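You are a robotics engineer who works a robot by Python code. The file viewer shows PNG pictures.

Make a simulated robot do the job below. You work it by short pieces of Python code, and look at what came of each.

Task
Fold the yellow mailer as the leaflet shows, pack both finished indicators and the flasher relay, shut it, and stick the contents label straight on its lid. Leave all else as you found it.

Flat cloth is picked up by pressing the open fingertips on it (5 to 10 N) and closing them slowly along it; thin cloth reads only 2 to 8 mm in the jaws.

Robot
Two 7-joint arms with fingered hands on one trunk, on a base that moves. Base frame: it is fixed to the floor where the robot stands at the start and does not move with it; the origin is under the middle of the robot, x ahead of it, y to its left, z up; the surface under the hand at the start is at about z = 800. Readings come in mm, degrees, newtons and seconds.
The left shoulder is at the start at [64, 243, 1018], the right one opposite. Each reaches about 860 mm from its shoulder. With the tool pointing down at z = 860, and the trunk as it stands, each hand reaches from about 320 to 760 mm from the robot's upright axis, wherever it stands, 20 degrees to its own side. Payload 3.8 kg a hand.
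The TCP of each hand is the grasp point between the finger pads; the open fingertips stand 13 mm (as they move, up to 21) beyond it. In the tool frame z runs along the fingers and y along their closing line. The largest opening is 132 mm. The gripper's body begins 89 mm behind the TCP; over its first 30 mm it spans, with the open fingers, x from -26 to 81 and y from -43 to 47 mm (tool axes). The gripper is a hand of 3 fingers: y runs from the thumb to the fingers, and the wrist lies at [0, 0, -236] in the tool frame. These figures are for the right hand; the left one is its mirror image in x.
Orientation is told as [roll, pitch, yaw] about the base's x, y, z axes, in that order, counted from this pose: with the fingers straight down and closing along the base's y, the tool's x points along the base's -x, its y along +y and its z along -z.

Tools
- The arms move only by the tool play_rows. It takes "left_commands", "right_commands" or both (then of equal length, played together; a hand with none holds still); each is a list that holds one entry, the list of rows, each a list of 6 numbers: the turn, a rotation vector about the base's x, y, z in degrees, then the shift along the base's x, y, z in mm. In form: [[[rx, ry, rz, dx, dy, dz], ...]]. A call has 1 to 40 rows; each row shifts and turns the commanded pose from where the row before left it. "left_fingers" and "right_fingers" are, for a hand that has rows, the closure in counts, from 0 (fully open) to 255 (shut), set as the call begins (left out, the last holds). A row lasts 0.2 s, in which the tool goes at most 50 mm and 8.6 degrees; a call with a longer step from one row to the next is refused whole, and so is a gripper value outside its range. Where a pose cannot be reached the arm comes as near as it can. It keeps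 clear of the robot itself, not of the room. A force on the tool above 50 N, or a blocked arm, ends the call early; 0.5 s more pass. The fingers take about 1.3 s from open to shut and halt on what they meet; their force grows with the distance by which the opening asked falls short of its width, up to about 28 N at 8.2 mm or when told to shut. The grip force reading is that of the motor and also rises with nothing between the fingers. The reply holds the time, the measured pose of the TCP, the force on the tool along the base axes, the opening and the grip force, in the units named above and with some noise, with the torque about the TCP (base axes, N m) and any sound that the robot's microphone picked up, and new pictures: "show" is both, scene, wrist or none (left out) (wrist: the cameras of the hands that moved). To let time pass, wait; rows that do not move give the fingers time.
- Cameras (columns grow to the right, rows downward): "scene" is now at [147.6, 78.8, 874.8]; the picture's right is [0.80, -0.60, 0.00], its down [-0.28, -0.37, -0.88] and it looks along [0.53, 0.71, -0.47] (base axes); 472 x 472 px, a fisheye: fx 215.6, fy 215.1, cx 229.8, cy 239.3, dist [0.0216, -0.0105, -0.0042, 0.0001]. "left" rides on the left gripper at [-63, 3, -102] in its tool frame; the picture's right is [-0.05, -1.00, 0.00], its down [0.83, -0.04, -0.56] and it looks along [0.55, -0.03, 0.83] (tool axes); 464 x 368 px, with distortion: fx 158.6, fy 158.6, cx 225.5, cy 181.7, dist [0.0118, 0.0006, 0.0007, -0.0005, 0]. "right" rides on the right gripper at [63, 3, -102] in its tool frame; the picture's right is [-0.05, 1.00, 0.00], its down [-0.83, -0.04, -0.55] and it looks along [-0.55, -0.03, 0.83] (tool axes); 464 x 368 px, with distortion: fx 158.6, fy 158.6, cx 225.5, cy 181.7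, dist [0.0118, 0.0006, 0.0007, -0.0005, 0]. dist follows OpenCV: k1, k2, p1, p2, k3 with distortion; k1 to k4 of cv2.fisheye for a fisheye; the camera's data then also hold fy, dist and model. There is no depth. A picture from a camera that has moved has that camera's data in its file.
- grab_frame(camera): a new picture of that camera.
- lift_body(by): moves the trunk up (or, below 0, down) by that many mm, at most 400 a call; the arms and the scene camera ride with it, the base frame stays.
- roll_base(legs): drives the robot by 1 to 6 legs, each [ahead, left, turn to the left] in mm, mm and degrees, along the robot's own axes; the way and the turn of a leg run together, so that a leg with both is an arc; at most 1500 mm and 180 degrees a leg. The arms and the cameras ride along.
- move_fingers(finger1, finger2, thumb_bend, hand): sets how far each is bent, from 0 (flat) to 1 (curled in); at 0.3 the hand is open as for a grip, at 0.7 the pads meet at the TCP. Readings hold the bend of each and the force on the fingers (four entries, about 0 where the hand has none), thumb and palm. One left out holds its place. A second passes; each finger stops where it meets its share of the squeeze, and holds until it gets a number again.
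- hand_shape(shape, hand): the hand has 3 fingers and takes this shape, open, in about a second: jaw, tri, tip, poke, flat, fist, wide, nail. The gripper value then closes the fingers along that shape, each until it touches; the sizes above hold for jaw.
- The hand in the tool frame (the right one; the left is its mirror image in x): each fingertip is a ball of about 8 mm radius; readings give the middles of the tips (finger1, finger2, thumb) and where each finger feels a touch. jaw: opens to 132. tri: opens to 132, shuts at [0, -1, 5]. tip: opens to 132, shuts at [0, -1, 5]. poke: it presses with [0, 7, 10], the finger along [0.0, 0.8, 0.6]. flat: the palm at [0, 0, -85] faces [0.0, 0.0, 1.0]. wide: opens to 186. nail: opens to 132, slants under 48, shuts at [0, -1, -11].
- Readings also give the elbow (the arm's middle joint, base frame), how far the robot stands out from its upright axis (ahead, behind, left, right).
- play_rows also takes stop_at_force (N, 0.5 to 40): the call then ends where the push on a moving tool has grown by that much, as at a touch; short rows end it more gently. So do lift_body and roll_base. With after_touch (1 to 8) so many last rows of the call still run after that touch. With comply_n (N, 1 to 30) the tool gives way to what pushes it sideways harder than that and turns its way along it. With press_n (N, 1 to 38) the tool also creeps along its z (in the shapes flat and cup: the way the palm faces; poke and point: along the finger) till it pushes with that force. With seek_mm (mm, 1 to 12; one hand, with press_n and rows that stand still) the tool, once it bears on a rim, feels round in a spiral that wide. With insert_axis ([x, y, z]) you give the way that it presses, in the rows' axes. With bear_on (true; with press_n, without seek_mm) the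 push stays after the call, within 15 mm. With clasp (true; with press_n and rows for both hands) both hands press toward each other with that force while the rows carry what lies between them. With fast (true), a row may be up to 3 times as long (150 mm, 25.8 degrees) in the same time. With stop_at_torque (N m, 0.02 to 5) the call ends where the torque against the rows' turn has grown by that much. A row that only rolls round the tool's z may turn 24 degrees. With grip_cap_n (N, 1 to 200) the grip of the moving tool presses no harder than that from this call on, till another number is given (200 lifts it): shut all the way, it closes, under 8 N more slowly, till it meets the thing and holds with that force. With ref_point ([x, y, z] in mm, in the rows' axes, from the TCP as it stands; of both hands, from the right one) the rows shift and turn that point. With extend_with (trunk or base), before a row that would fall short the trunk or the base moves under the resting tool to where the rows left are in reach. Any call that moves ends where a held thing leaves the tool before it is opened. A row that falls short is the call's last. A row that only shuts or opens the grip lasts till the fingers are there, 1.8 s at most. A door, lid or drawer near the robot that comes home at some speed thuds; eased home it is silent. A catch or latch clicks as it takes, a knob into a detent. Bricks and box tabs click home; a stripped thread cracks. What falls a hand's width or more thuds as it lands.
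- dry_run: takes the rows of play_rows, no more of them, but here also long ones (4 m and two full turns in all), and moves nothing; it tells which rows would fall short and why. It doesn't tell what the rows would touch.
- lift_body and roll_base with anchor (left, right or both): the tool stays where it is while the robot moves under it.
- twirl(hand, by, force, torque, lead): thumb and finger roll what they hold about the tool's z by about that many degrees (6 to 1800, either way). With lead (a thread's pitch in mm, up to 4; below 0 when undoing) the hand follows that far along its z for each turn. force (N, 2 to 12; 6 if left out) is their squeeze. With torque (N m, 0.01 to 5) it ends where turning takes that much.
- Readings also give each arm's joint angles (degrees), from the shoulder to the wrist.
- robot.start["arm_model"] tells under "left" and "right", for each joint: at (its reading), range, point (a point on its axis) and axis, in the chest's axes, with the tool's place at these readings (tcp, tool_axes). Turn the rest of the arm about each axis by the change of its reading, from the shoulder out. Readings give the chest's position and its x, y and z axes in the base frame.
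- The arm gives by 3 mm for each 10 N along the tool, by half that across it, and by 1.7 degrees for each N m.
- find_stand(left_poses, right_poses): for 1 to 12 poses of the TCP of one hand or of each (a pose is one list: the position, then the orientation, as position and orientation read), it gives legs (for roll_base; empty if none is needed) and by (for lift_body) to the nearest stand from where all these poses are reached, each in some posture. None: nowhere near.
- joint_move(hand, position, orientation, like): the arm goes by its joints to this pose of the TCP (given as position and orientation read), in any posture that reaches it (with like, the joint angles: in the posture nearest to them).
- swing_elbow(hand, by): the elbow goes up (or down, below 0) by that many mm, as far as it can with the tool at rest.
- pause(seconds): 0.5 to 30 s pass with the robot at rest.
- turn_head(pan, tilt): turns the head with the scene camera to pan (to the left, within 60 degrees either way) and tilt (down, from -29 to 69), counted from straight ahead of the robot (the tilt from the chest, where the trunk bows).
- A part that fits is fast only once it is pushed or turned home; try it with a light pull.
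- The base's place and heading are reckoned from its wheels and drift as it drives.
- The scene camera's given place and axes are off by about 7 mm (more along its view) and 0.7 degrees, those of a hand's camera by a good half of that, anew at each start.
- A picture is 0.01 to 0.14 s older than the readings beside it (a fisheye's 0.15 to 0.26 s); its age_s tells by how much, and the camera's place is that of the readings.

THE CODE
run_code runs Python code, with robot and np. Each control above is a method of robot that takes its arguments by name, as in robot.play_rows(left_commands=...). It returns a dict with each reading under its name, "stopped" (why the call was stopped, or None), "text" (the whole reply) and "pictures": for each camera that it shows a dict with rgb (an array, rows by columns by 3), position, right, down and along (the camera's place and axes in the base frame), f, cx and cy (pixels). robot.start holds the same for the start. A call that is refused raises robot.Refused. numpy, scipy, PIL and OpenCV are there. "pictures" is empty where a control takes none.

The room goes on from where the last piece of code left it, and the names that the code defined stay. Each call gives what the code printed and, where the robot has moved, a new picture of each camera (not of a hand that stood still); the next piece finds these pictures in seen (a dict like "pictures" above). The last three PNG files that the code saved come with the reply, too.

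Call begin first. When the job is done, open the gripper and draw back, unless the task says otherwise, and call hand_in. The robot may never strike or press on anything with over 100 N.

Request:
begin()

```text
The code runs in /workdir/runs/start0.
t: 0.0
left_position: [380.2, 479.6, 996.3]
left_orientation: [0.1, -0.1, 0.0]
left_wrist_force: [0.2, 0.3, 0.4]
left_torque: [0.0, -0.02, 0.0]
left_grip_width: 132.1
left_gripper_force: 0.0
left_shape: jaw
left_bend: [0.3, 0.3, 0.3]
left_finger forces: [0.0, 0.1, 0.0, 0.0, 0.1, 0.1]
left_fingertips: [[-12.1, 74.7, 4.3], [11.7, 73.8, 6.0], [0.6, -75.3, 3.8]]
left_joint angles: [-14.0, 103.0, 73.5, 98.8, -72.5, 115.2, -68.4]
left_elbow: [124.0, 552.6, 1095.4]
right_position: [435.8, 50.7, 972.9]
right_orientation: [0.0, -0.1, 0.1]
right_wrist_force: [0.4, 0.8, 0.2]
right_torque: [-0.01, 0.02, 0.03]
right_grip_width: 132.0
right_gripper_force: 0.1
right_shape: jaw
right_bend: [0.3, 0.3, 0.3]
right_finger forces: [0.1, 0.1, 0.0, 0.0, 0.0, 0.0]
right_fingertips: [[11.8, 74.4, 5.3], [-12.4, 74.0, 4.0], [0.3, -74.9, 4.7]]
right_joint angles: [125.6, 29.5, -51.1, 91.4, 97.6, -114.8, 2.4]
right_elbow: [420.2, -217.4, 1081.7]
trunk travel left (down, up): [-325.0, 157.0]
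robot x, y, heading: [-2.7, 0.7, -0.0]
stands out: [496.0, 283.0, 617.0, 304.0]
chest position: [51.5, -0.7, 1024.8]
chest axes: [[0.8578, 0.0, -0.514], [0.0, 1.0, 0.0], [0.514, 0.0, 0.8578]]
head pan, tilt: [53.1, 27.9]
at 0 s; pictures: scene, right, left
```

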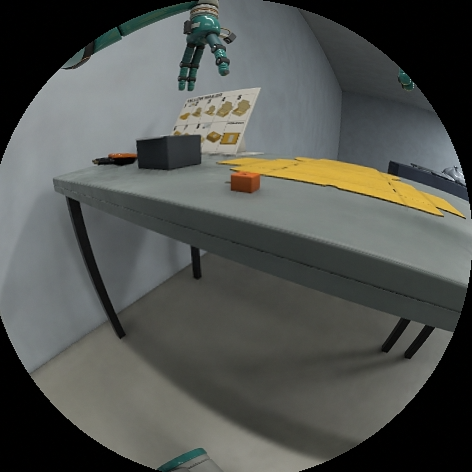

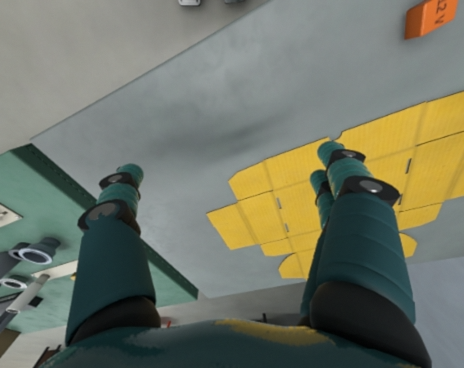

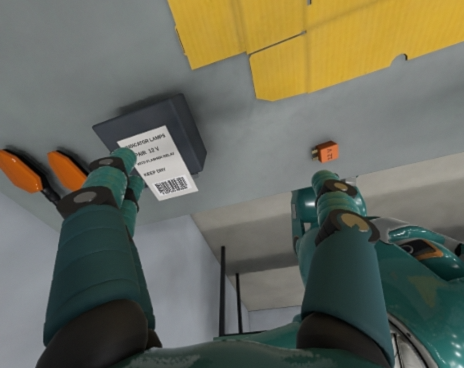

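```python
import numpy as np, cv2, json
from PIL import Image
print(robot.start.keys())
for k,v in robot.start['pictures'].items():
    print(k,{a:(b if a!='rgb' else b.shape) for a,b in v.items()})
print(robot.start['arm_model'])
print([m for m in dir(robot) if not m.startswith('_')])
```

```text
dict_keys(['stopped', 'text', 't', 'left_position', 'left_orientation', 'left_wrist_force', 'left_torque', 'left_grip_width', 'left_gripper_force', 'left_shape', 'left_bend', 'left_finger forces', 'left_fingertips', 'left_joint angles', 'left_elbow', 'right_position', 'right_orientation', 'right_wrist_force', 'right_torque', 'right_grip_width', 'right_gripper_force', 'right_shape', 'right_bend', 'right_finger forces', 'right_fingertips', 'right_joint angles', 'right_elbow', 'trunk travel left (down, up)', 'robot x, y, heading', 'stands out', 'chest position', 'chest axes', 'head pan, tilt', 'pictures', 'arm_model'])
scene {'position': array([147.6,  78.8, 874.8]), 'right': array([ 0.7997, -0.6004,  0.    ]), 'down': array([-0.2808, -0.374 , -0.8839]), 'along': array([ 0.5307,  0.7069, -0.4676]), 'f': 215.6, 'cx': 229.8, 'cy': 239.3, 'fy': 215.1, 'dist': array([ 0.0216, -0.0105, -0.0042,  0.0001]), 'model': 'fisheye', 'age_s': 0.178, 'rgb': (472, 472, 3)}
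right {'position': array([ 373.4,   54.2, 1075.5]), 'right': array([ 5.330e-02,  9.985e-01, -8.000e-04]), 'down': array([ 0.8291, -0.0438,  0.5574]), 'along': array([ 0.5566, -0.0304, -0.8303]), 'f': 158.6, 'cx': 225.5, 'cy': 181.7, 'fy': 158.6, 'dist': array([ 0.0118,  0.0006,  0.0007, -0.0005,  0.    ]), 'model': 'radial', 'age_s': 0.025, 'rgb': (368, 464, 3)}
left {'position': array([ 442.8,  483.1, 1097.3]), 'right': array([ 5.100e-02, -9.987e-01,  1.000e-04]), 'down': array([-0.8309, -0.0424,  0.5549]), 'along': array([-0.5542, -0.0284, -0.832 ]), 'f': 158.6, 'cx': 225.5, 'cy': 181.7, 'fy': 158.6, 'dist': array([ 0.0118,  0.0006,  0.0007, -0.0005,  0.    ]), 'model': 'radial', 'age_s': 0.046, 'rgb': (368, 464, 3)}
{'left': {'at': [-13.99, 103.0, 73.54, 98.81, -72.53, 115.16, -68.39], 'range': [[-66.0, 170.0], [-23.0, 147.0], [-147.0, 147.0], [2.0, 144.0], [-164.0, 164.0], [-115.0, 115.0], [-172.0, 172.0]], 'point': [[20.0, 173.9, 0.0], [15.1, 242.7, 0.6], [13.4, 336.9, 22.5], [24.4, 551.1, 98.7], [74.0, 546.9, 185.0], [175.8, 479.3, 346.4], [204.1, 479.4, 299.2]], 'axis': [[0.0, -0.9553, -0.2955], [0.9703, 0.0715, -0.231], [0.0177, -0.9737, -0.227], [0.8622, 0.1298, -0.4896], [-0.503, 0.334, -0.7971], [0.3161, 0.9295, 0.19], [-0.5142, -0.0005, 0.8576]], 'slides': [False, False, False, False, False, False, False], 'tcp': [297.4, 479.4, 143.7], 'tool_axes': [[-0.8576, 0.0005, -0.5142], [0.0002, 1.0, 0.0007], [0.5142, 0.0005, -0.8576]]}, 'right': {'at': [125.55, 29.53, -51.15, 91.4, 97.59, -114.81, 2.38], 'range': [[-66.0, 170.0], [-23.0, 147.0], [-147.0, 147.0], [2.0, 144.0], [-164.0, 164.0], [-115.0, 115.0], [-172.0, 172.0]], 'point': [[20.0, -173.9, 0.0], [36.6, -233.4, 30.8], [113.5, -236.9, 89.4], [286.1, -218.3, 236.6], [285.7, -132.4, 287.2], [235.4, 51.2, 356.1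], [263.7, 51.2, 309.0]], 'axis': [[0.0, -0.9553, 0.2955], [0.5815, -0.2404, -0.7772], [0.7948, -0.0364, 0.6058], [-0.5619, -0.4212, 0.7119], [-0.2487, 0.9069, 0.3403], [0.8562, 0.0416, 0.5149], [0.5153, 0.0001, -0.857]], 'slides': [False, False, False, False, False, False, False], 'tcp': [357.2, 51.2, 153.5], 'tool_axes': [[-0.857, 0.0, -0.5153], [0.0, 1.0, 0.0001], [0.5153, 0.0001, -0.857]]}}
['Refused', 'start']
at 0 s; pictures: none, as the robot has not moved
```

```python
r=robot.lift_body(by=150)
print(r['text'])
r=robot.turn_head(pan=30,tilt=30)
print(r['text'])
def save(img,name,s=2):
    im=Image.fromarray(img)
    im=im.resize((int(im.width*s),int(im.height*s)),Image.LANCZOS)
    im.save(name)
save(r['pictures']['scene']['rgb'],'a.png')
print({a:b for a,b in r['pictures']['scene'].items() if a!='rgb'})
```

```text
t: 3.1
left_position: [381.3, 479.1, 1144.8]
left_orientation: [-0.1, 0.2, 0.0]
left_wrist_force: [0.0, -0.5, 0.0]
left_torque: [-0.02, 0.03, 0.01]
left_grip_width: 132.1
left_gripper_force: 0.2
left_shape: jaw
left_bend: [0.3, 0.3, 0.3]
left_finger forces: [0.0, 0.0, 0.1, 0.1, 0.0, 0.0]
left_fingertips: [[-12.1, 74.7, 4.3], [11.7, 73.8, 6.0], [0.6, -75.3, 3.8]]
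left_joint angles: [-8.9, 126.6, 21.2, 87.6, -54.8, 90.9, -82.1]
left_elbow: [82.6, 497.4, 1358.6]
right_position: [436.6, 51.1, 1122.6]
right_orientation: [0.0, -0.1, 0.0]
right_wrist_force: [1.2, 0.7, -0.5]
right_torque: [0.0, -0.01, 0.01]
right_grip_width: 132.0
right_gripper_force: 0.0
right_shape: jaw
right_bend: [0.3, 0.3, 0.3]
right_finger forces: [0.1, 0.0, 0.0, 0.0, 0.1, 0.0]
right_fingertips: [[11.8, 74.4, 5.3], [-12.4, 74.0, 4.0], [0.3, -74.9, 4.7]]
right_joint angles: [103.7, 21.2, -48.9, 77.5, 89.4, -114.9, -11.4]
right_elbow: [354.5, -210.4, 1235.2]
trunk travel left (down, up): [-475.0, 7.0]
robot x, y, heading: [-2.7, 0.7, -0.0]
stands out: [479.0, 280.0, 569.0, 303.0]
chest position: [-9.6, 0.5, 1177.3]
chest axes: [[0.9867, 0.0, -0.1628], [0.0, 1.0, -0.0001], [0.1628, 0.0001, 0.9867]]
head pan, tilt: [46.0, 27.9]
t: 4.2
left_position: [380.2, 480.3, 1145.0]
left_orientation: [-0.1, 0.1, 0.0]
left_wrist_force: [0.7, 0.3, 1.0]
left_torque: [0.02, 0.01, 0.01]
left_grip_width: 132.1
left_gripper_force: 0.1
left_shape: jaw
left_bend: [0.3, 0.3, 0.3]
left_finger forces: [0.0, 0.0, 0.0, 0.1, 0.0, 0.0]
left_fingertips: [[-12.1, 74.7, 4.3], [11.7, 73.8, 6.0], [0.6, -75.3, 3.8]]
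left_joint angles: [-8.7, 126.5, 21.2, 87.6, -54.8, 91.0, -82.1]
left_elbow: [82.6, 497.4, 1358.6]
right_position: [437.2, 50.9, 1123.3]
right_orientation: [0.0, -0.2, 0.0]
right_wrist_force: [0.3, 0.5, 0.9]
right_torque: [-0.02, 0.0, -0.01]
right_grip_width: 132.0
right_gripper_force: 0.0
right_shape: jaw
right_bend: [0.3, 0.3, 0.3]
right_finger forces: [0.0, 0.0, 0.0, 0.0, 0.1, 0.1]
right_fingertips: [[11.8, 74.4, 5.3], [-12.4, 74.0, 4.0], [0.3, -74.9, 4.7]]
right_joint angles: [103.7, 21.2, -48.9, 77.5, 89.4, -114.9, -11.4]
right_elbow: [354.5, -210.4, 1235.2]
trunk travel left (down, up): [-475.0, 7.0]
robot x, y, heading: [-2.7, 0.7, -0.0]
stands out: [479.0, 280.0, 569.0, 303.0]
chest position: [-9.7, 0.4, 1177.3]
chest axes: [[0.9867, 0.0, -0.1627], [0.0, 1.0, 0.0], [0.1627, 0.0, 0.9867]]
head pan, tilt: [29.9, 30.1]
{'position': array([ 192.5,   48.7, 1052.6]), 'right': array([ 0.4991, -0.8665,  0.    ]), 'down': array([-0.434 , -0.25  , -0.8655]), 'along': array([ 0.75  ,  0.432 , -0.5009]), 'f': 215.6, 'cx': 229.8, 'cy': 239.3, 'fy': 215.1, 'dist': array([ 0.0216, -0.0105, -0.0042,  0.0001]), 'model': 'fisheye', 'age_s': 0.194}
at 4 s; pictures: scene, right, left, a.png
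```

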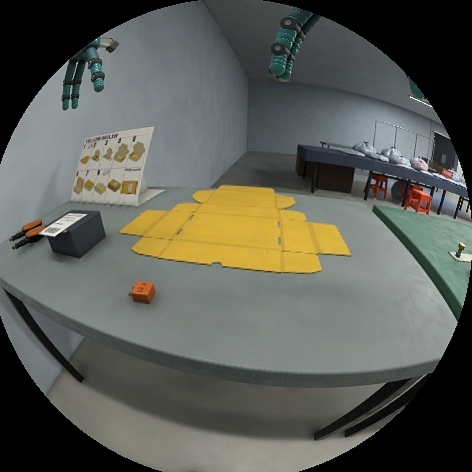

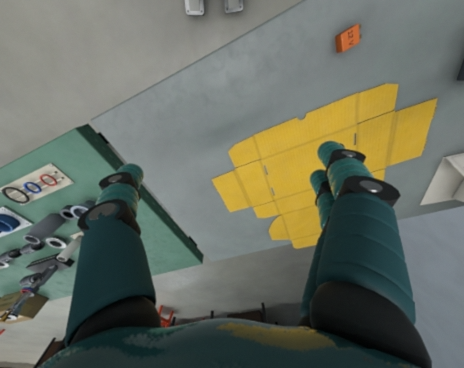

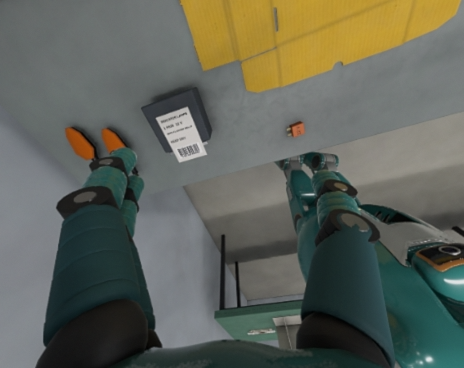

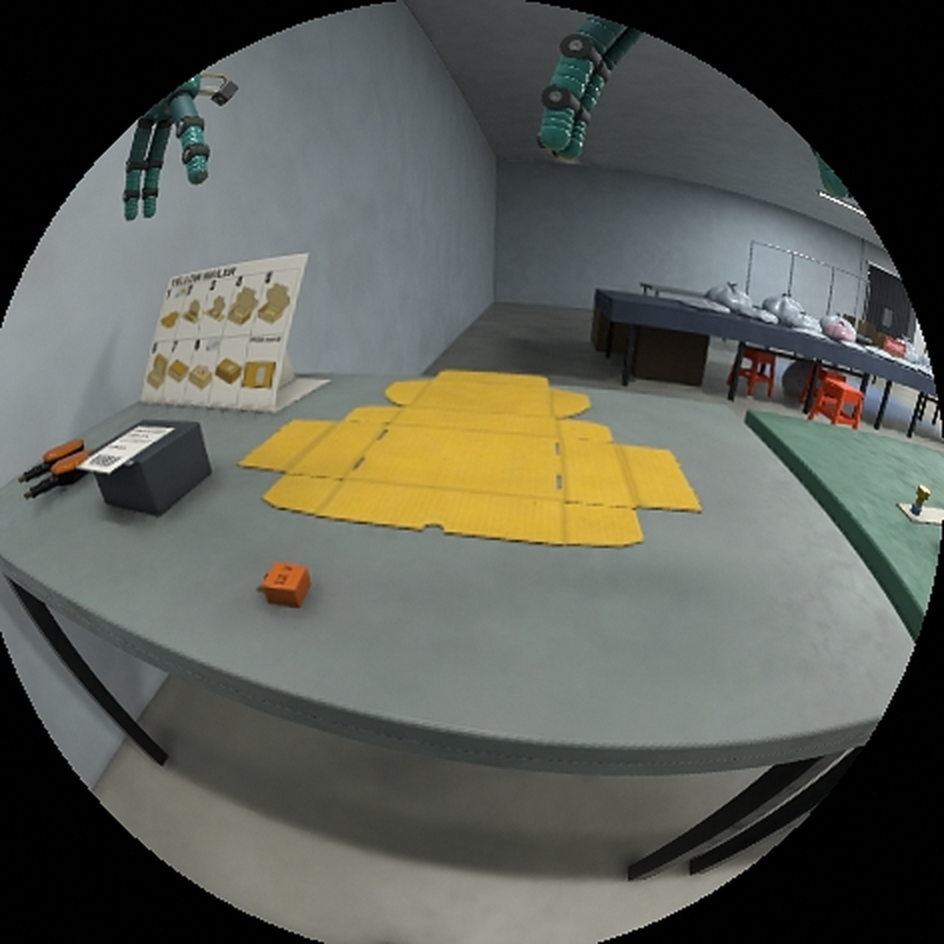

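```python
from scipy.spatial.transform import Rotation as Rot
def proj(p,P):
    P=np.asarray(P,float); d=P-p['position']
    x=d@p['right']; y=d@p['down']; z=d@p['along']
    k=p['dist']
    if p['model']=='fisheye':
        r=np.hypot(x,y); th=np.arctan2(r,z)
        thd=th*(1+k[0]*th**2+k[1]*th**4+k[2]*th**6+k[3]*th**8)
        s=thd/np.maximum(r,1e-9)
        u=p['f']*x*s+p['cx']; v=p['fy']*y*s+p['cy']
        bad=th>1.4
    else:
        zz=np.maximum(z,1e-6); a=x/zz;b=y/zz;r2=a*a+b*b
        rad=1+k[0]*r2+k[1]*r2**2+k[4]*r2**3
        u=p['f']*(a*rad+2*k[2]*a*b+k[3]*(r2+2*a*a))+p['cx']
        v=p['fy']*(b*rad+k[2]*(r2+2*b*b)+2*k[3]*a*b)+p['cy']
        bad=z<1
    return np.stack([np.where(bad,-1e4,u),np.where(bad,-1e4,v)],-1)
def ray(p,uv):
    K=np.array([[p['f'],0,p['cx']],[0,p['fy'],p['cy']],[0,0,1]])
    pts=np.array(uv,float).reshape(-1,1,2)
    if p['model']=='fisheye': n=cv2.fisheye.undistortPoints(pts,K,np.array(p['dist'],float))
    else: n=cv2.undistortPoints(pts,K,np.array(p['dist'],float))
    n=n.reshape(-1,2)
    d=n[:,:1]*p['right']+n[:,1:]*p['down']+p['along']
    d/=np.linalg.norm(d,axis=1,keepdims=True)
    return d if np.ndim(uv)>1 else d[0]
def onz(p,uv,z=800):
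    d=ray(p,uv); t=(z-p['position'][2])/d[...,2]
    return p['position']+d*np.asarray(t)[...,None]
def tri(*obs):
    A=np.zeros((3,3));b=np.zeros(3)
    for p,uv in obs:
        d=ray(p,uv);M=np.eye(3)-np.outer(d,d);A+=M;b+=M@p['position']
    X=np.linalg.solve(A,b)
    return X,[np.round(proj(p,X)-np.array(uv),1) for p,uv in obs]
def ortho(p,x0,x1,y0,y1,z=800,s=1.0,grid=50,name=None,fr=None):
    # picture: up = +x, left = +y ; fr: optional (origin, R) frame
    xs=np.arange(x1,x0,-1/s); ys=np.arange(y1,y0,-1/s)
    X,Y=np.meshgrid(xs,ys,indexing='ij')
    P=np.stack([X,Y,np.full_like(X,z)],-1)
    if fr is not None: P=P@fr[1].T+fr[0]
    uv=proj(p,P).astype(np.float32)
    im=cv2.remap(p['rgb'],uv[...,0],uv[...,1],cv2.INTER_CUBIC)
    im=np.ascontiguousarray(im)
    if grid:
        for x in np.arange(np.ceil(x0/grid)*grid,x1,grid):
            r_=int(round((x1-x)*s)); cv2.line(im,(0,r_),(8,r_),(255,0,0),1); cv2.putText(im,str(int(x)),(10,r_+4),0,0.4,(255,0,0),1)
            for y in np.arange(np.ceil(y0/grid)*grid,y1,grid):
                c=int(round((y1-y)*s)); cv2.drawMarker(im,(c,r_),(0,0,255),cv2.MARKER_CROSS,5,1)
        for y in np.arange(np.ceil(y0/grid)*grid,y1,grid):
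            c=int(round((y1-y)*s)); cv2.putText(im,str(int(y)),(c-12,12),0,0.4,(255,0,0),1)
    if name: Image.fromarray(im).save(name)
    return im
ortho(seen['scene'],100,1100,-300,900,s=0.9,name='a.png',grid=100)
ortho(seen['right'],100,1100,-300,900,s=0.9,name='b.png',grid=100)
ortho(seen['left'],100,1100,-300,900,s=0.9,name='c.png',grid=100)
```

```text
at 4 s; pictures: a.png, b.png, c.png
```

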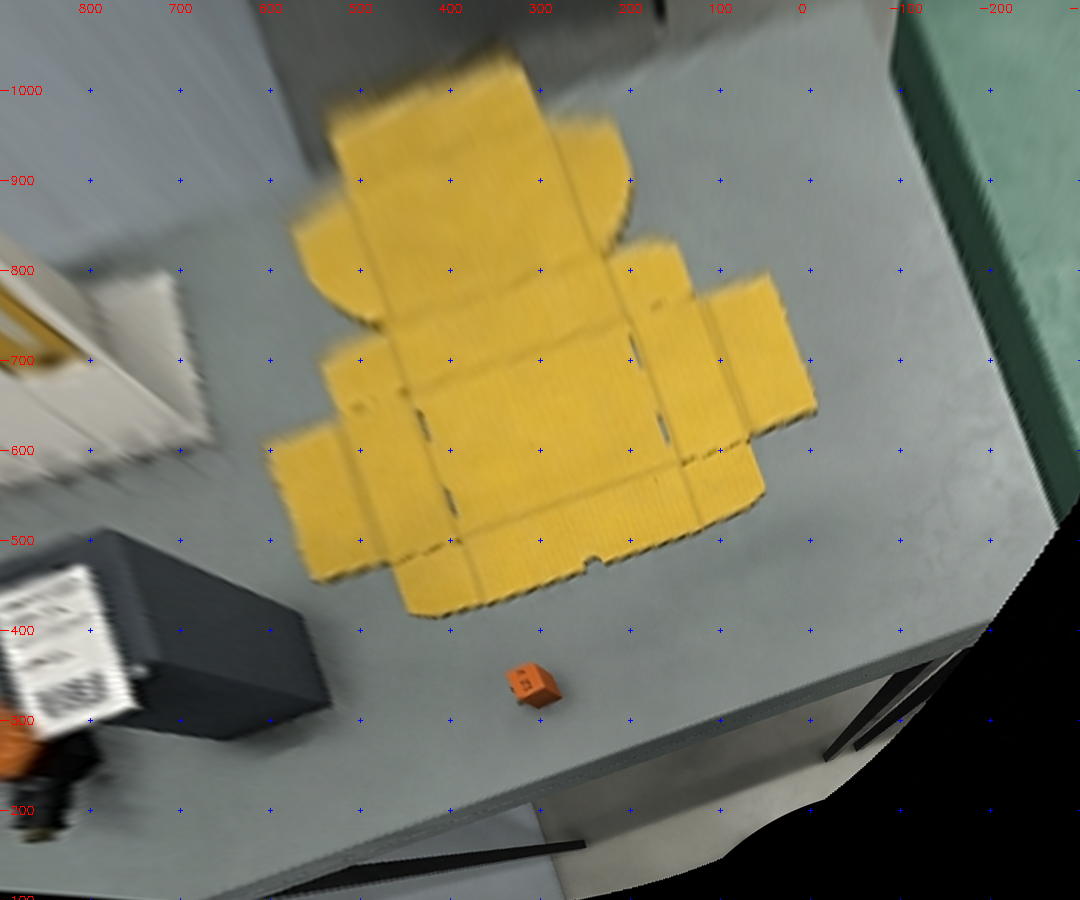

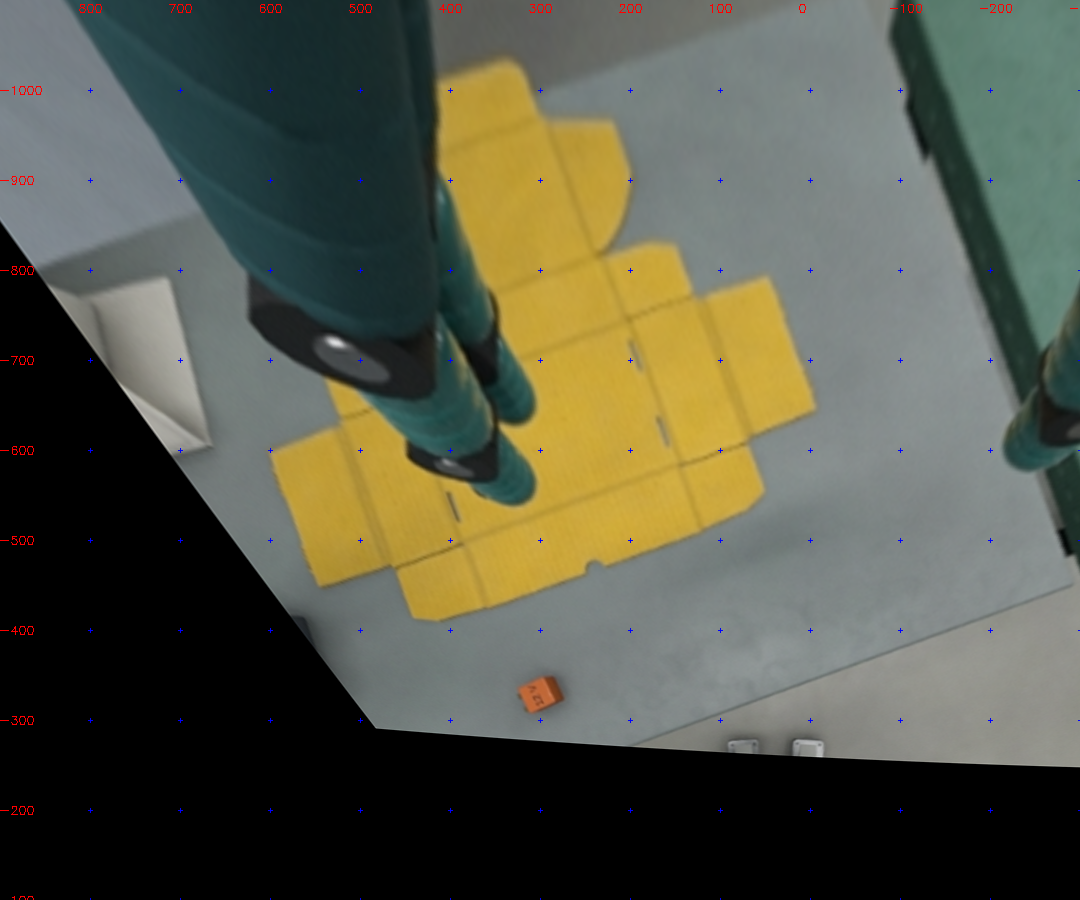

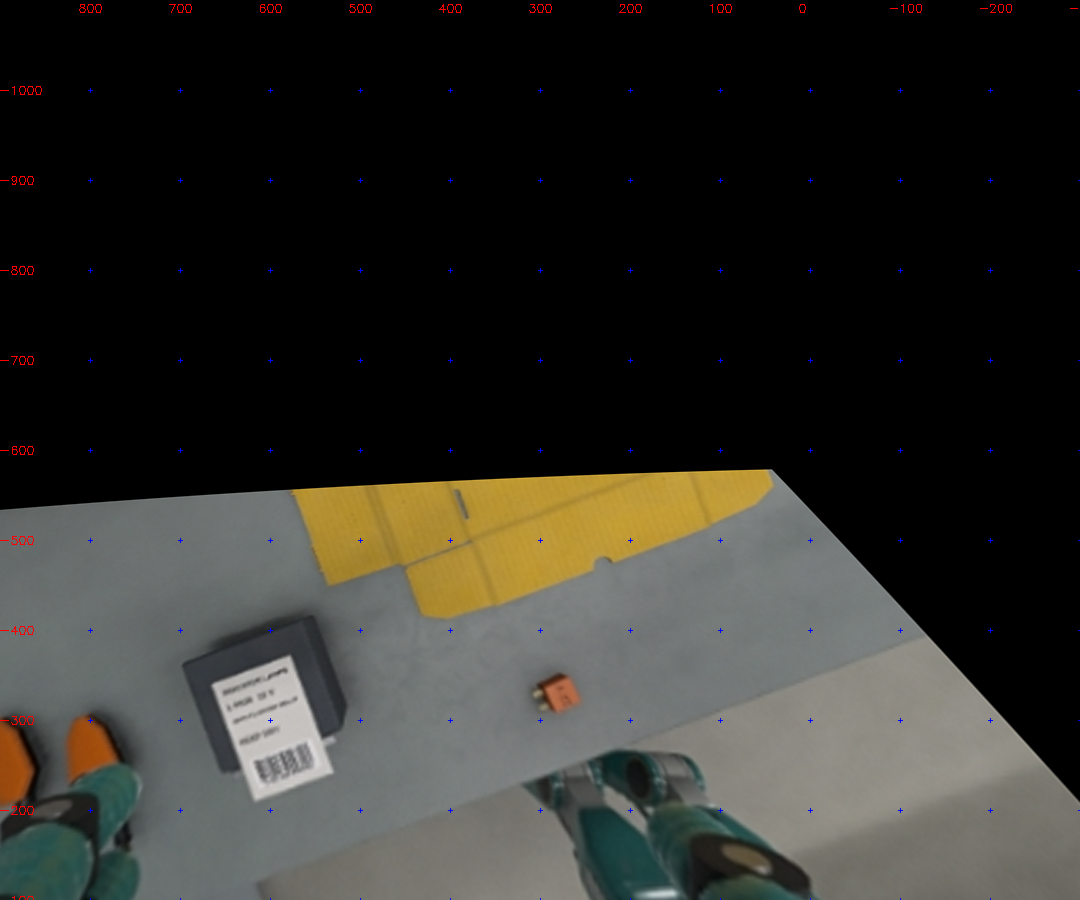

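```python
s0=robot.start['pictures']['scene']; s1=seen['scene']
print(tri((s0,(260,87)),(s1,(154,126.5))))
print(tri((s0,(187,94)),(s1,(85,138))))
print(onz(s1,(137,206)),onz(s1,(70,201)))
R0=np.diag([-1.,1,-1])
def rpy2R(o): return Rot.from_euler('xyz',o,degrees=True).as_matrix()@R0
def R2rpy(R): return Rot.from_matrix(R@R0).as_euler('xyz',degrees=True)
ST={'r':r}
def upd(r):
    if 'left_position' in r or 'right_position' in r:
        d=dict(ST['r']); d.update(r); ST['r']=d
    return r
def pose(h):
    r=ST['r']; return np.array(r[h+'_position'],float),rpy2R(r[h+'_orientation'])
def brief(r,hands=('left','right')):
    print('t',r.get('t'),'stopped:',r.get('stopped'))
    for h in hands:
        if h+'_position' in r:
            print(' ',h,r[h+'_position'],r[h+'_orientation'],'F',r[h+'_wrist_force'],'w',r[h+'_grip_width'],'g',r[h+'_gripper_force'])
    known=('left_','right_','t:','trunk travel','robot x','stands out','chest','head pan')
    for l in r['text'].split('\n'):
        if not l.startswith(known): print('  >',l)
def interp(p0,Ra,p1,Rb,step=40,astep=7.5,n=None):
    rv=Rot.from_matrix(Rb@Ra.T).as_rotvec(degrees=True); d=np.array(p1)-p0
    if n is None: n=max(1,int(np.ceil(max(np.linalg.norm(d)/step,np.linalg.norm(rv)/astep))))
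    return [list(rv/n)+list(d/n)]*n
rr=robot.dry_run(left_commands=[[[0,0,0,0,0,0]]])
print(rr)
```

```text
(array([ 755.18587048,  697.93243671, 1066.92193444]), [array([0.3, 0.1]), array([-0.3, -0. ])])
(array([ 605.20033713, 1001.37466355, 1070.76518041]), [array([0.5, 0.1]), array([-0.5, -0. ])])
[610.83668127 665.73899065 800.        ] [ 508.36086816 1092.24371252  800.        ]
{'stopped': None, 'text': 'every row is in reach\nleft fingertips at the last pose, as now bent (base frame): [[392.0, 553.0, 1140.0], [368.0, 553.0, 1140.0], [380.0, 404.0, 1141.0]]', 'every row is in reach': '', 'left fingertips at the last pose, as now bent (base frame)': [[392.0, 553.0, 1140.0], [368.0, 553.0, 1140.0], [380.0, 404.0, 1141.0]], 'pictures': {}}
at 4 s; pictures: scene
```

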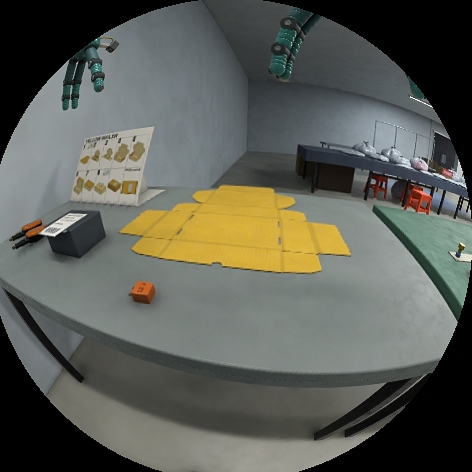

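```python
r=upd(robot.roll_base(legs=[[0,0,19]]))
print(r['text'])
r=upd(robot.turn_head(pan=0,tilt=35))
save(r['pictures']['scene']['rgb'],'a.png')
```

```text
t: 5.8
left_position: [200.5, 577.7, 1145.4]
left_orientation: [-0.1, 0.1, 19.2]
left_wrist_force: [0.5, -0.7, 0.6]
left_torque: [0.01, 0.01, -0.02]
left_grip_width: 132.1
left_gripper_force: 0.1
left_shape: jaw
left_bend: [0.3, 0.3, 0.3]
left_finger forces: [0.0, 0.0, 0.0, 0.0, 0.1, 0.1]
left_fingertips: [[-12.1, 74.7, 4.3], [11.7, 73.8, 6.0], [0.6, -75.3, 3.8]]
left_joint angles: [-8.6, 126.5, 21.2, 87.6, -54.8, 91.1, -82.1]
left_elbow: [-86.3, 495.5, 1358.3]
right_position: [396.5, 191.9, 1121.1]
right_orientation: [-0.1, -0.2, 19.1]
right_wrist_force: [-0.9, -0.1, -0.2]
right_torque: [0.02, 0.0, 0.0]
right_grip_width: 132.0
right_gripper_force: 0.1
right_shape: jaw
right_bend: [0.3, 0.3, 0.3]
right_finger forces: [0.1, 0.0, 0.1, 0.0, 0.0, 0.1]
right_fingertips: [[11.8, 74.4, 5.3], [-12.4, 74.0, 4.0], [0.3, -74.9, 4.7]]
right_joint angles: [103.8, 21.2, -48.9, 77.5, 89.4, -114.9, -11.3]
right_elbow: [402.9, -79.0, 1235.8]
trunk travel left (down, up): [-473.0, 8.0]
robot x, y, heading: [-0.7, -0.7, 19.6]
stands out: [479.0, 280.0, 569.0, 303.0]
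chest position: [-8.6, -2.2, 1176.5]
chest axes: [[0.9313, 0.3256, -0.1632], [-0.33, 0.944, 0.0002], [0.1541, 0.0536, 0.9866]]
head pan, tilt: [29.9, 30.1]
at 7 s; pictures: scene, right, left, a.png
```

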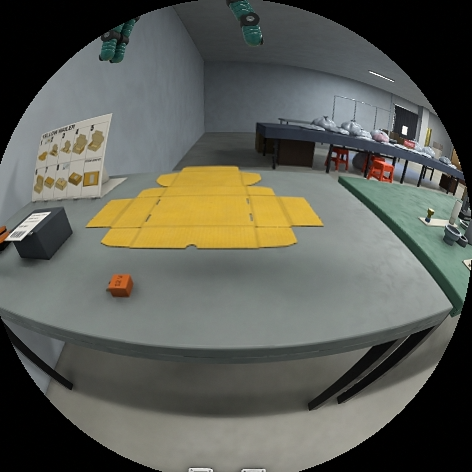

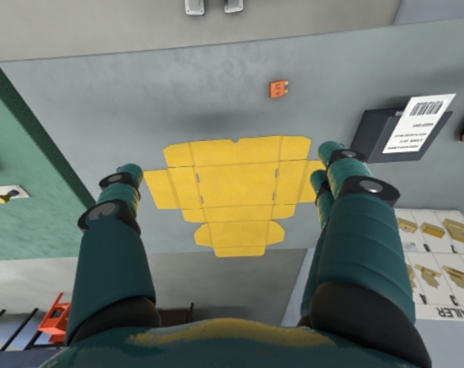

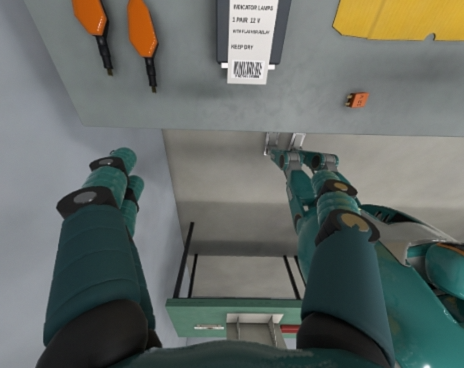

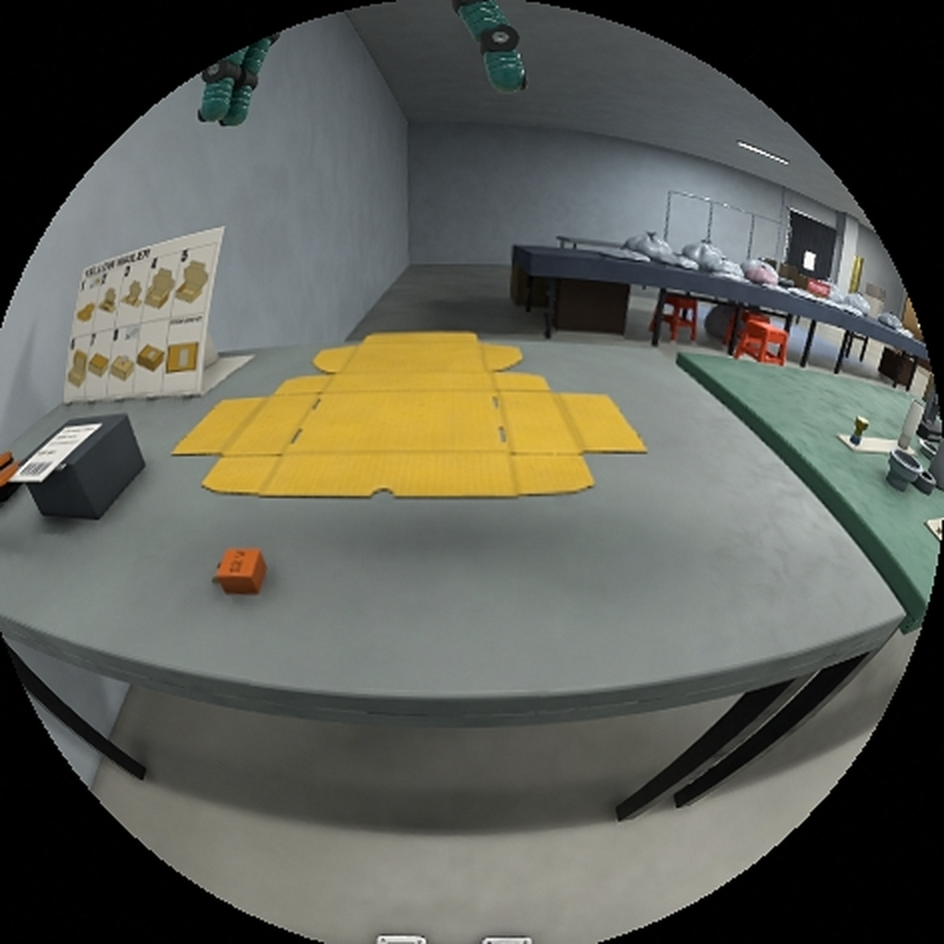

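```python
def Rz(a): return Rot.from_euler('z',a,degrees=True).as_matrix()
def Ry(a): return Rot.from_euler('y',a,degrees=True).as_matrix()
def Rx(a): return Rot.from_euler('x',a,degrees=True).as_matrix()
TR=Rz(19.0); TO=np.zeros(3)
def W(p): return TR@np.array(p,float)+TO
def Ti(p): return (np.array(p,float)-TO)@TR
def tpose(h):
    p,R=pose(h); return Ti(p),TR.T@R
FR=(TO,TR)
ortho(seen['scene'],250,1150,-500,950,s=0.8,name='a.png',grid=100,fr=FR)
ortho(seen['right'],250,1150,-500,950,s=0.8,name='b.png',grid=100,fr=FR)
ortho(seen['left'],250,1150,-500,950,s=0.8,name='c.png',grid=100,fr=FR)
def rows_to(h,p,R,step=40,astep=7.5,n=None):
    p0,Ra=pose(h); return interp(p0,Ra,W(p),TR@R,step,astep,n)
Rl=Rz(15)@Ry(-55)@R0
rows=rows_to('left',[690,570,980],Rl)
print(len(rows),robot.dry_run(left_commands=[rows])['text'])
print(tri((s1,(85,138)),(seen['scene'],(41,134.5))), tri((s1,(154,126.5)),(seen['scene'],(112.5,113.5))))
```

```text
10 left hand would fall short: row 9, 10 (row 9: joint 1, 2 at its end (1 is at the shoulder); short by 8.0 mm and 1.0 degrees; another posture of the arm reaches the last pose; with extend_with the robot looks for a place from which the rows are in reach)
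left fingertips at the last pose, as now bent (base frame): [[436.0, 831.0, 988.0], [425.0, 823.0, 968.0], [513.0, 703.0, 978.0]]
(array([ 772.59455054, 1390.72432357, 1077.12696089]), [array([-0.7,  0.2]), array([ 0.6, -0.3])]) (array([ 876.07080347,  835.91757845, 1069.91793876]), [array([-0., -0.]), array([0. , 0.1])])
at 7 s; pictures: scene, a.png, b.png, c.png
```

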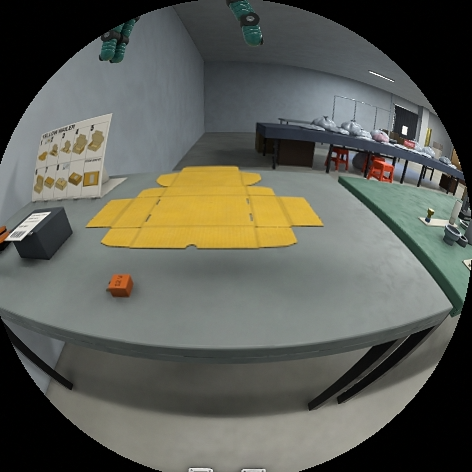

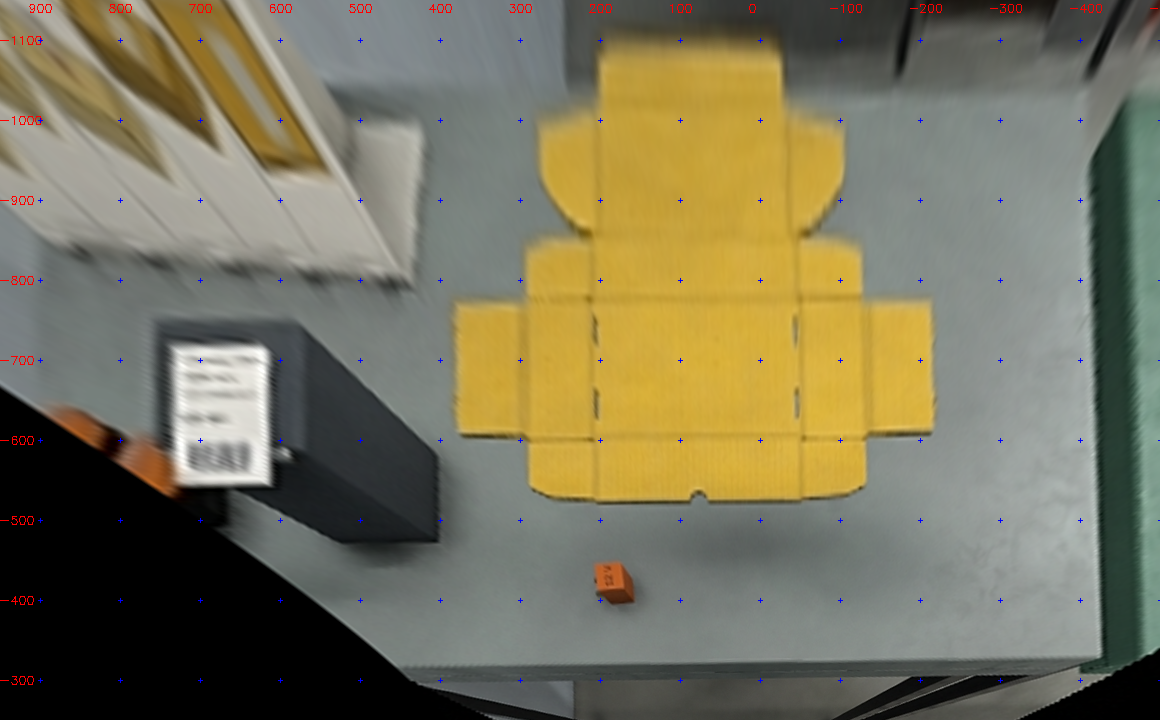

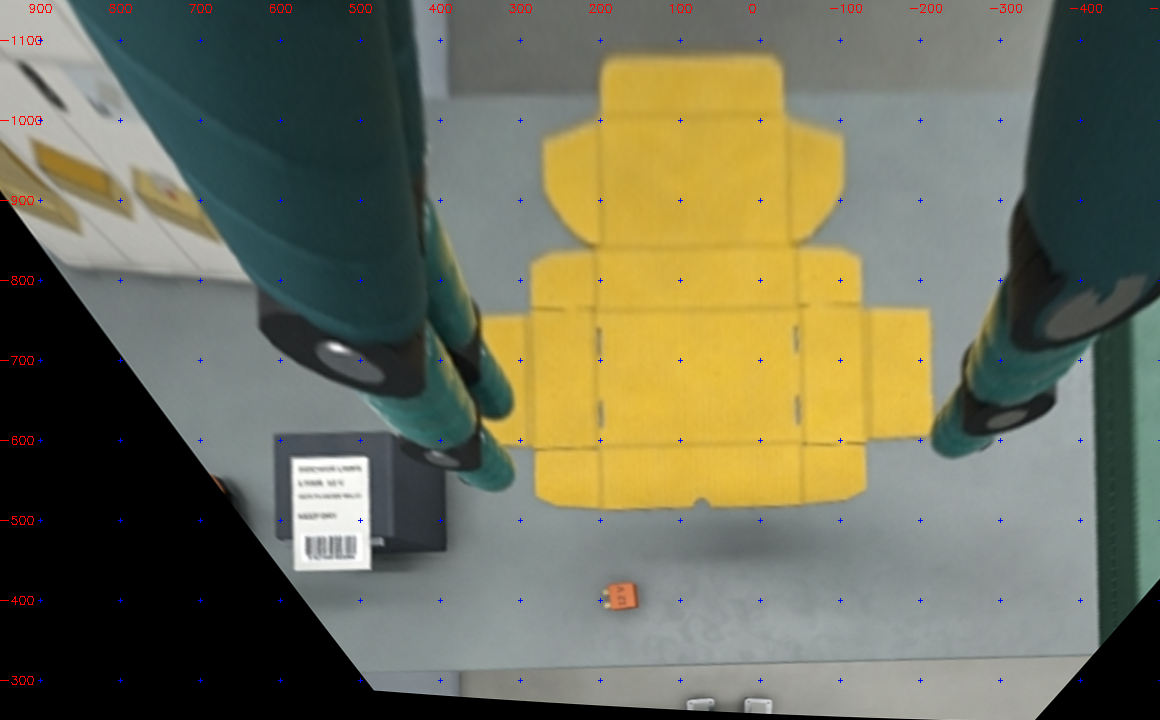

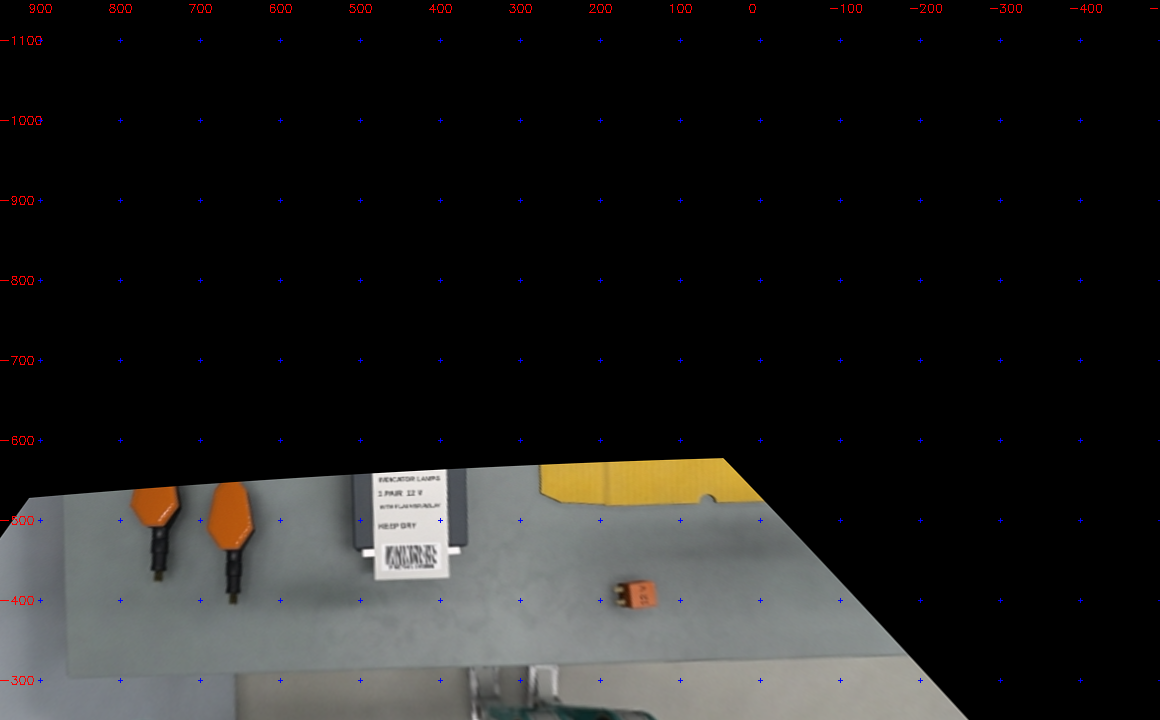

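```python
def go(h,p,R,step=40,astep=7.5,n=None,settle=1,quiet=False,**kw):
    rows=rows_to(h,p,R,step,astep,n)+[[0]*6]*settle
    r=upd(robot.play_rows(**{h+'_commands':[rows]},**kw))
    if not quiet: tb(r,(h,))
    return r
def tb(r,hands=('left','right')):
    print('t',r.get('t'),'stopped:',r.get('stopped'))
    for h in hands:
        if h+'_position' in r:
            p=Ti(r[h+'_position']); R=TR.T@rpy2R(r[h+'_orientation'])
            print(' ',h,np.round(p,1),np.round(R2rpy(R),1),'F',np.round(np.array(r[h+'_wrist_force'])@TR,1),'w',r[h+'_grip_width'],'g',r[h+'_gripper_force'],'J',np.round(r[h+'_joint angles']).astype(int).tolist())
    known=('left_','right_','t:','trunk travel','robot x','stands out','chest','head pan')
    for l in r['text'].split('\n'):
        if not l.startswith(known): print('  >',l)
Rl=Rz(15)@Ry(-50)@R0
r=go('left',[660,560,1000],Rl,show='wrist')
save(r['pictures']['left']['rgb'],'a.png',3)
```

```text
t 9.4 stopped: None
  left [ 656.1  557.5 1003.7] [  0.7 -48.9  14. ] F [-0.2  0.4  0.7] w 132.1 g 0.0 J [-66, 147, 36, 62, -58, 12, -69]
  > left hand out of reach, approached as far as the arm can: row 9 (row 9: joint 1, 2 at its end (1 is at the shoulder); short by 8.0 mm and 1.0 degrees)
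  > left joints allow a turn about the tool's z of: [110.0, -240.0]
at 9 s; pictures: scene, left, a.png
```

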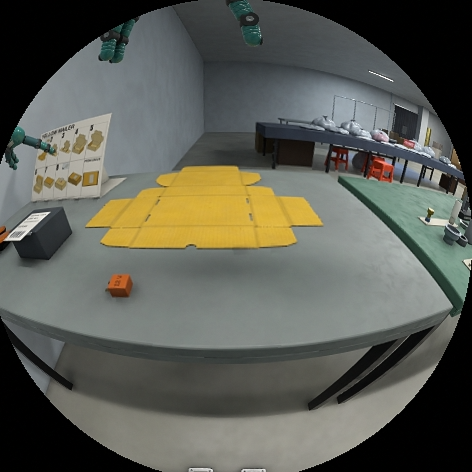

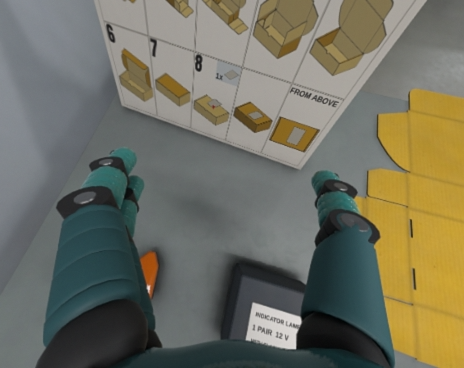

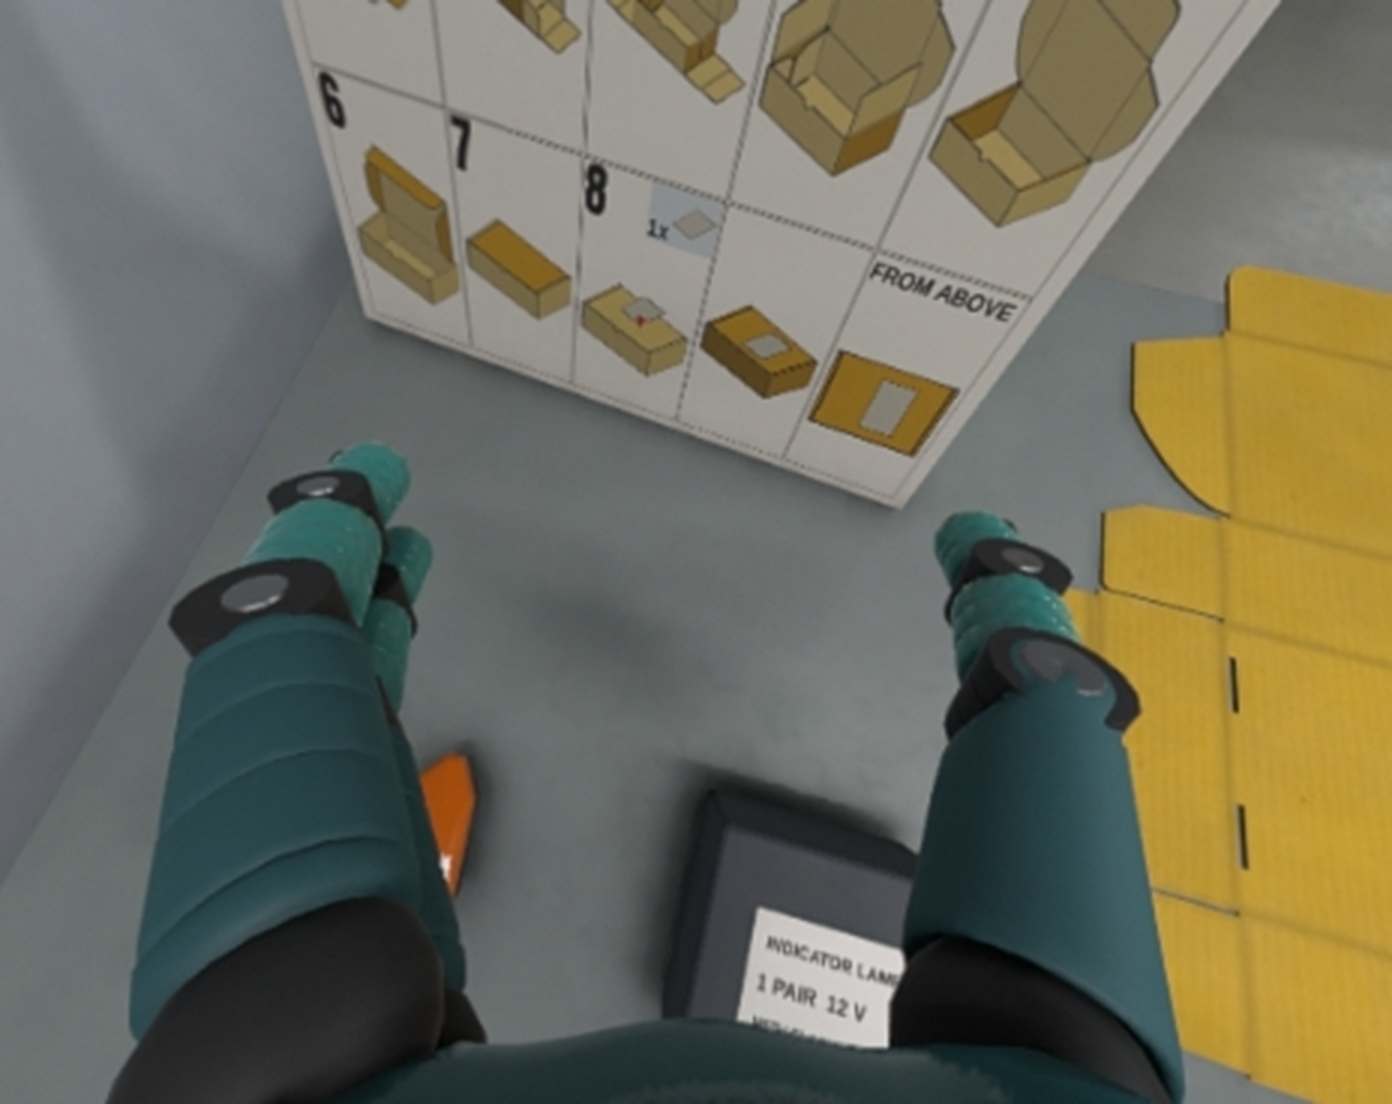

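```python
from scipy.optimize import least_squares
AM=robot.start['arm_model']
def chest():
    r=ST['r']; return np.array(r['chest position'],float),np.array(r['chest axes'],float).T
def _rot(ax,a):
    K=np.array([[0,-ax[2],ax[1]],[ax[2],0,-ax[0]],[-ax[1],ax[0],0]]); return np.eye(3)+np.sin(a)*K+(1-np.cos(a))*K@K
for h in AM:
    AM[h]['ax']=np.array(AM[h]['axis'])/np.linalg.norm(AM[h]['axis'],axis=1,keepdims=True)
    AM[h]['pt']=np.array(AM[h]['point'])
def fk(h,q,ch=None,full=False):
    m=AM[h]; R=np.eye(3); t=np.zeros(3); pts=[]
    for i in range(7):
        pt=m['pt'][i]; pts.append(R@pt+t)
        Ri=_rot(m['ax'][i],np.radians(q[i]-m['at'][i]))
        t=R@(pt-Ri@pt)+t; R=R@Ri
    p=R@np.array(m['tcp'])+t; Rt=R@np.array(m['tool_axes']).T
    c,C=ch if ch is not None else chest()
    if full: return C@p+c,C@Rt,np.array(pts)@C.T+c
    return C@p+c,C@Rt
for h in ('left','right'):
    p,R,pts=fk(h,ST['r'][h+'_joint angles'],full=True); p0,Ra=pose(h)
    print(h,p-p0,Rot.from_matrix(R@Ra.T).as_rotvec(degrees=True)); print(np.round(Ti(pts)))
def ik(h,p,R,q0,ch=None,wq=0.02):
    lo,hi=np.array(AM[h]['range']).T; pw=W(p); Rw=TR@R; q0=np.clip(np.array(q0,float),lo+1,hi-1)
    def f(q):
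        a,b=fk(h,q,ch)
        marg=np.maximum(0,15-np.minimum(q-lo,hi-q))
        return np.r_[a-pw,3*Rot.from_matrix(b@Rw.T).as_rotvec(degrees=True),wq*(q-q0),0.1*marg]
    s=least_squares(f,q0,bounds=(lo,hi))
    e=f(s.x); return s.x,np.linalg.norm(e[:3]),np.linalg.norm(e[3:6])/3
def iks(h,p,R,n=12,ch=None,show=True):
    lo,hi=np.array(AM[h]['range']).T; out=[]; rng=np.random.default_rng(0)
    for i in range(n):
        q,e,ea=ik(h,p,R,lo+(hi-lo)*rng.uniform(.1,.9,7),ch,wq=0.005)
        if e<2 and ea<1:
            el=Ti(fk(h,q,ch,True)[2][3]); m=np.minimum(q-lo,hi-q).min(); out.append((m,q,el))
    out.sort(key=lambda a:-a[0])
    if show:
        for m,q,el in out: print(round(m),np.round(q).astype(int).tolist(),'elbow',np.round(el))
    return out
_=iks('left',[680,580,1010],Rz(8)@Ry(-80)@R0)
```

```text
left [-0.33228119  0.13830147  0.77864261] [ 0.09156269 -0.13793156 -0.11164662]
[[   9.  175. 1174.]
 [  -8.  240. 1188.]
 [  54.  304. 1224.]
 [ 219.  449. 1285.]
 [ 309.  483. 1258.]
 [ 483.  512. 1159.]
 [ 523.  523. 1123.]]
right [-0.48279962  0.84000361 -0.62731376] [0.10532783 0.06900104 0.1181853 ]
[[  10. -173. 1174.]
 [  34. -235. 1194.]
 [ 131. -234. 1203.]
 [ 354. -205. 1235.]
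 [ 399. -126. 1275.]
 [ 434.   54. 1360.]
 [ 435.   54. 1305.]]
56 [72, 82, -91, 72, -50, -21, -111] elbow [ 187.  523. 1191.]
49 [76, 82, -98, 72, -51, -23, -107] elbow [ 192.  519. 1200.]
48 [35, 65, -17, 70, 34, -13, 124] elbow [ 152.  515. 1060.]
45 [58, 81, -69, 72, -44, -16, -127] elbow [ 172.  529. 1162.]
37 [65, 14, 80, 72, 23, -59, 20] elbow [ 299.  292. 1012.]
35 [80, 82, -104, 72, 129, 25, 76] elbow [ 196.  516. 1207.]
34 [34, 47, 11, 70, -130, 26, -101] elbow [169. 464. 991.]
33 [33, 49, 8, 70, -131, 25, -97] elbow [165. 472. 998.]
24 [45, 26, 45, 71, -140, 45, -132] elbow [227. 369. 960.]
24 [37, 69, -26, 71, 17, -10, 148] elbow [ 153.  523. 1082.]
15 [35, 66, -19, 70, -149, 12, -52] elbow [ 152.  517. 1064.]
15 [56, 17, 65, 71, -149, 54, -149] elbow [270. 319. 981.]
at 9 s; pictures: none, as the robot has not moved
```

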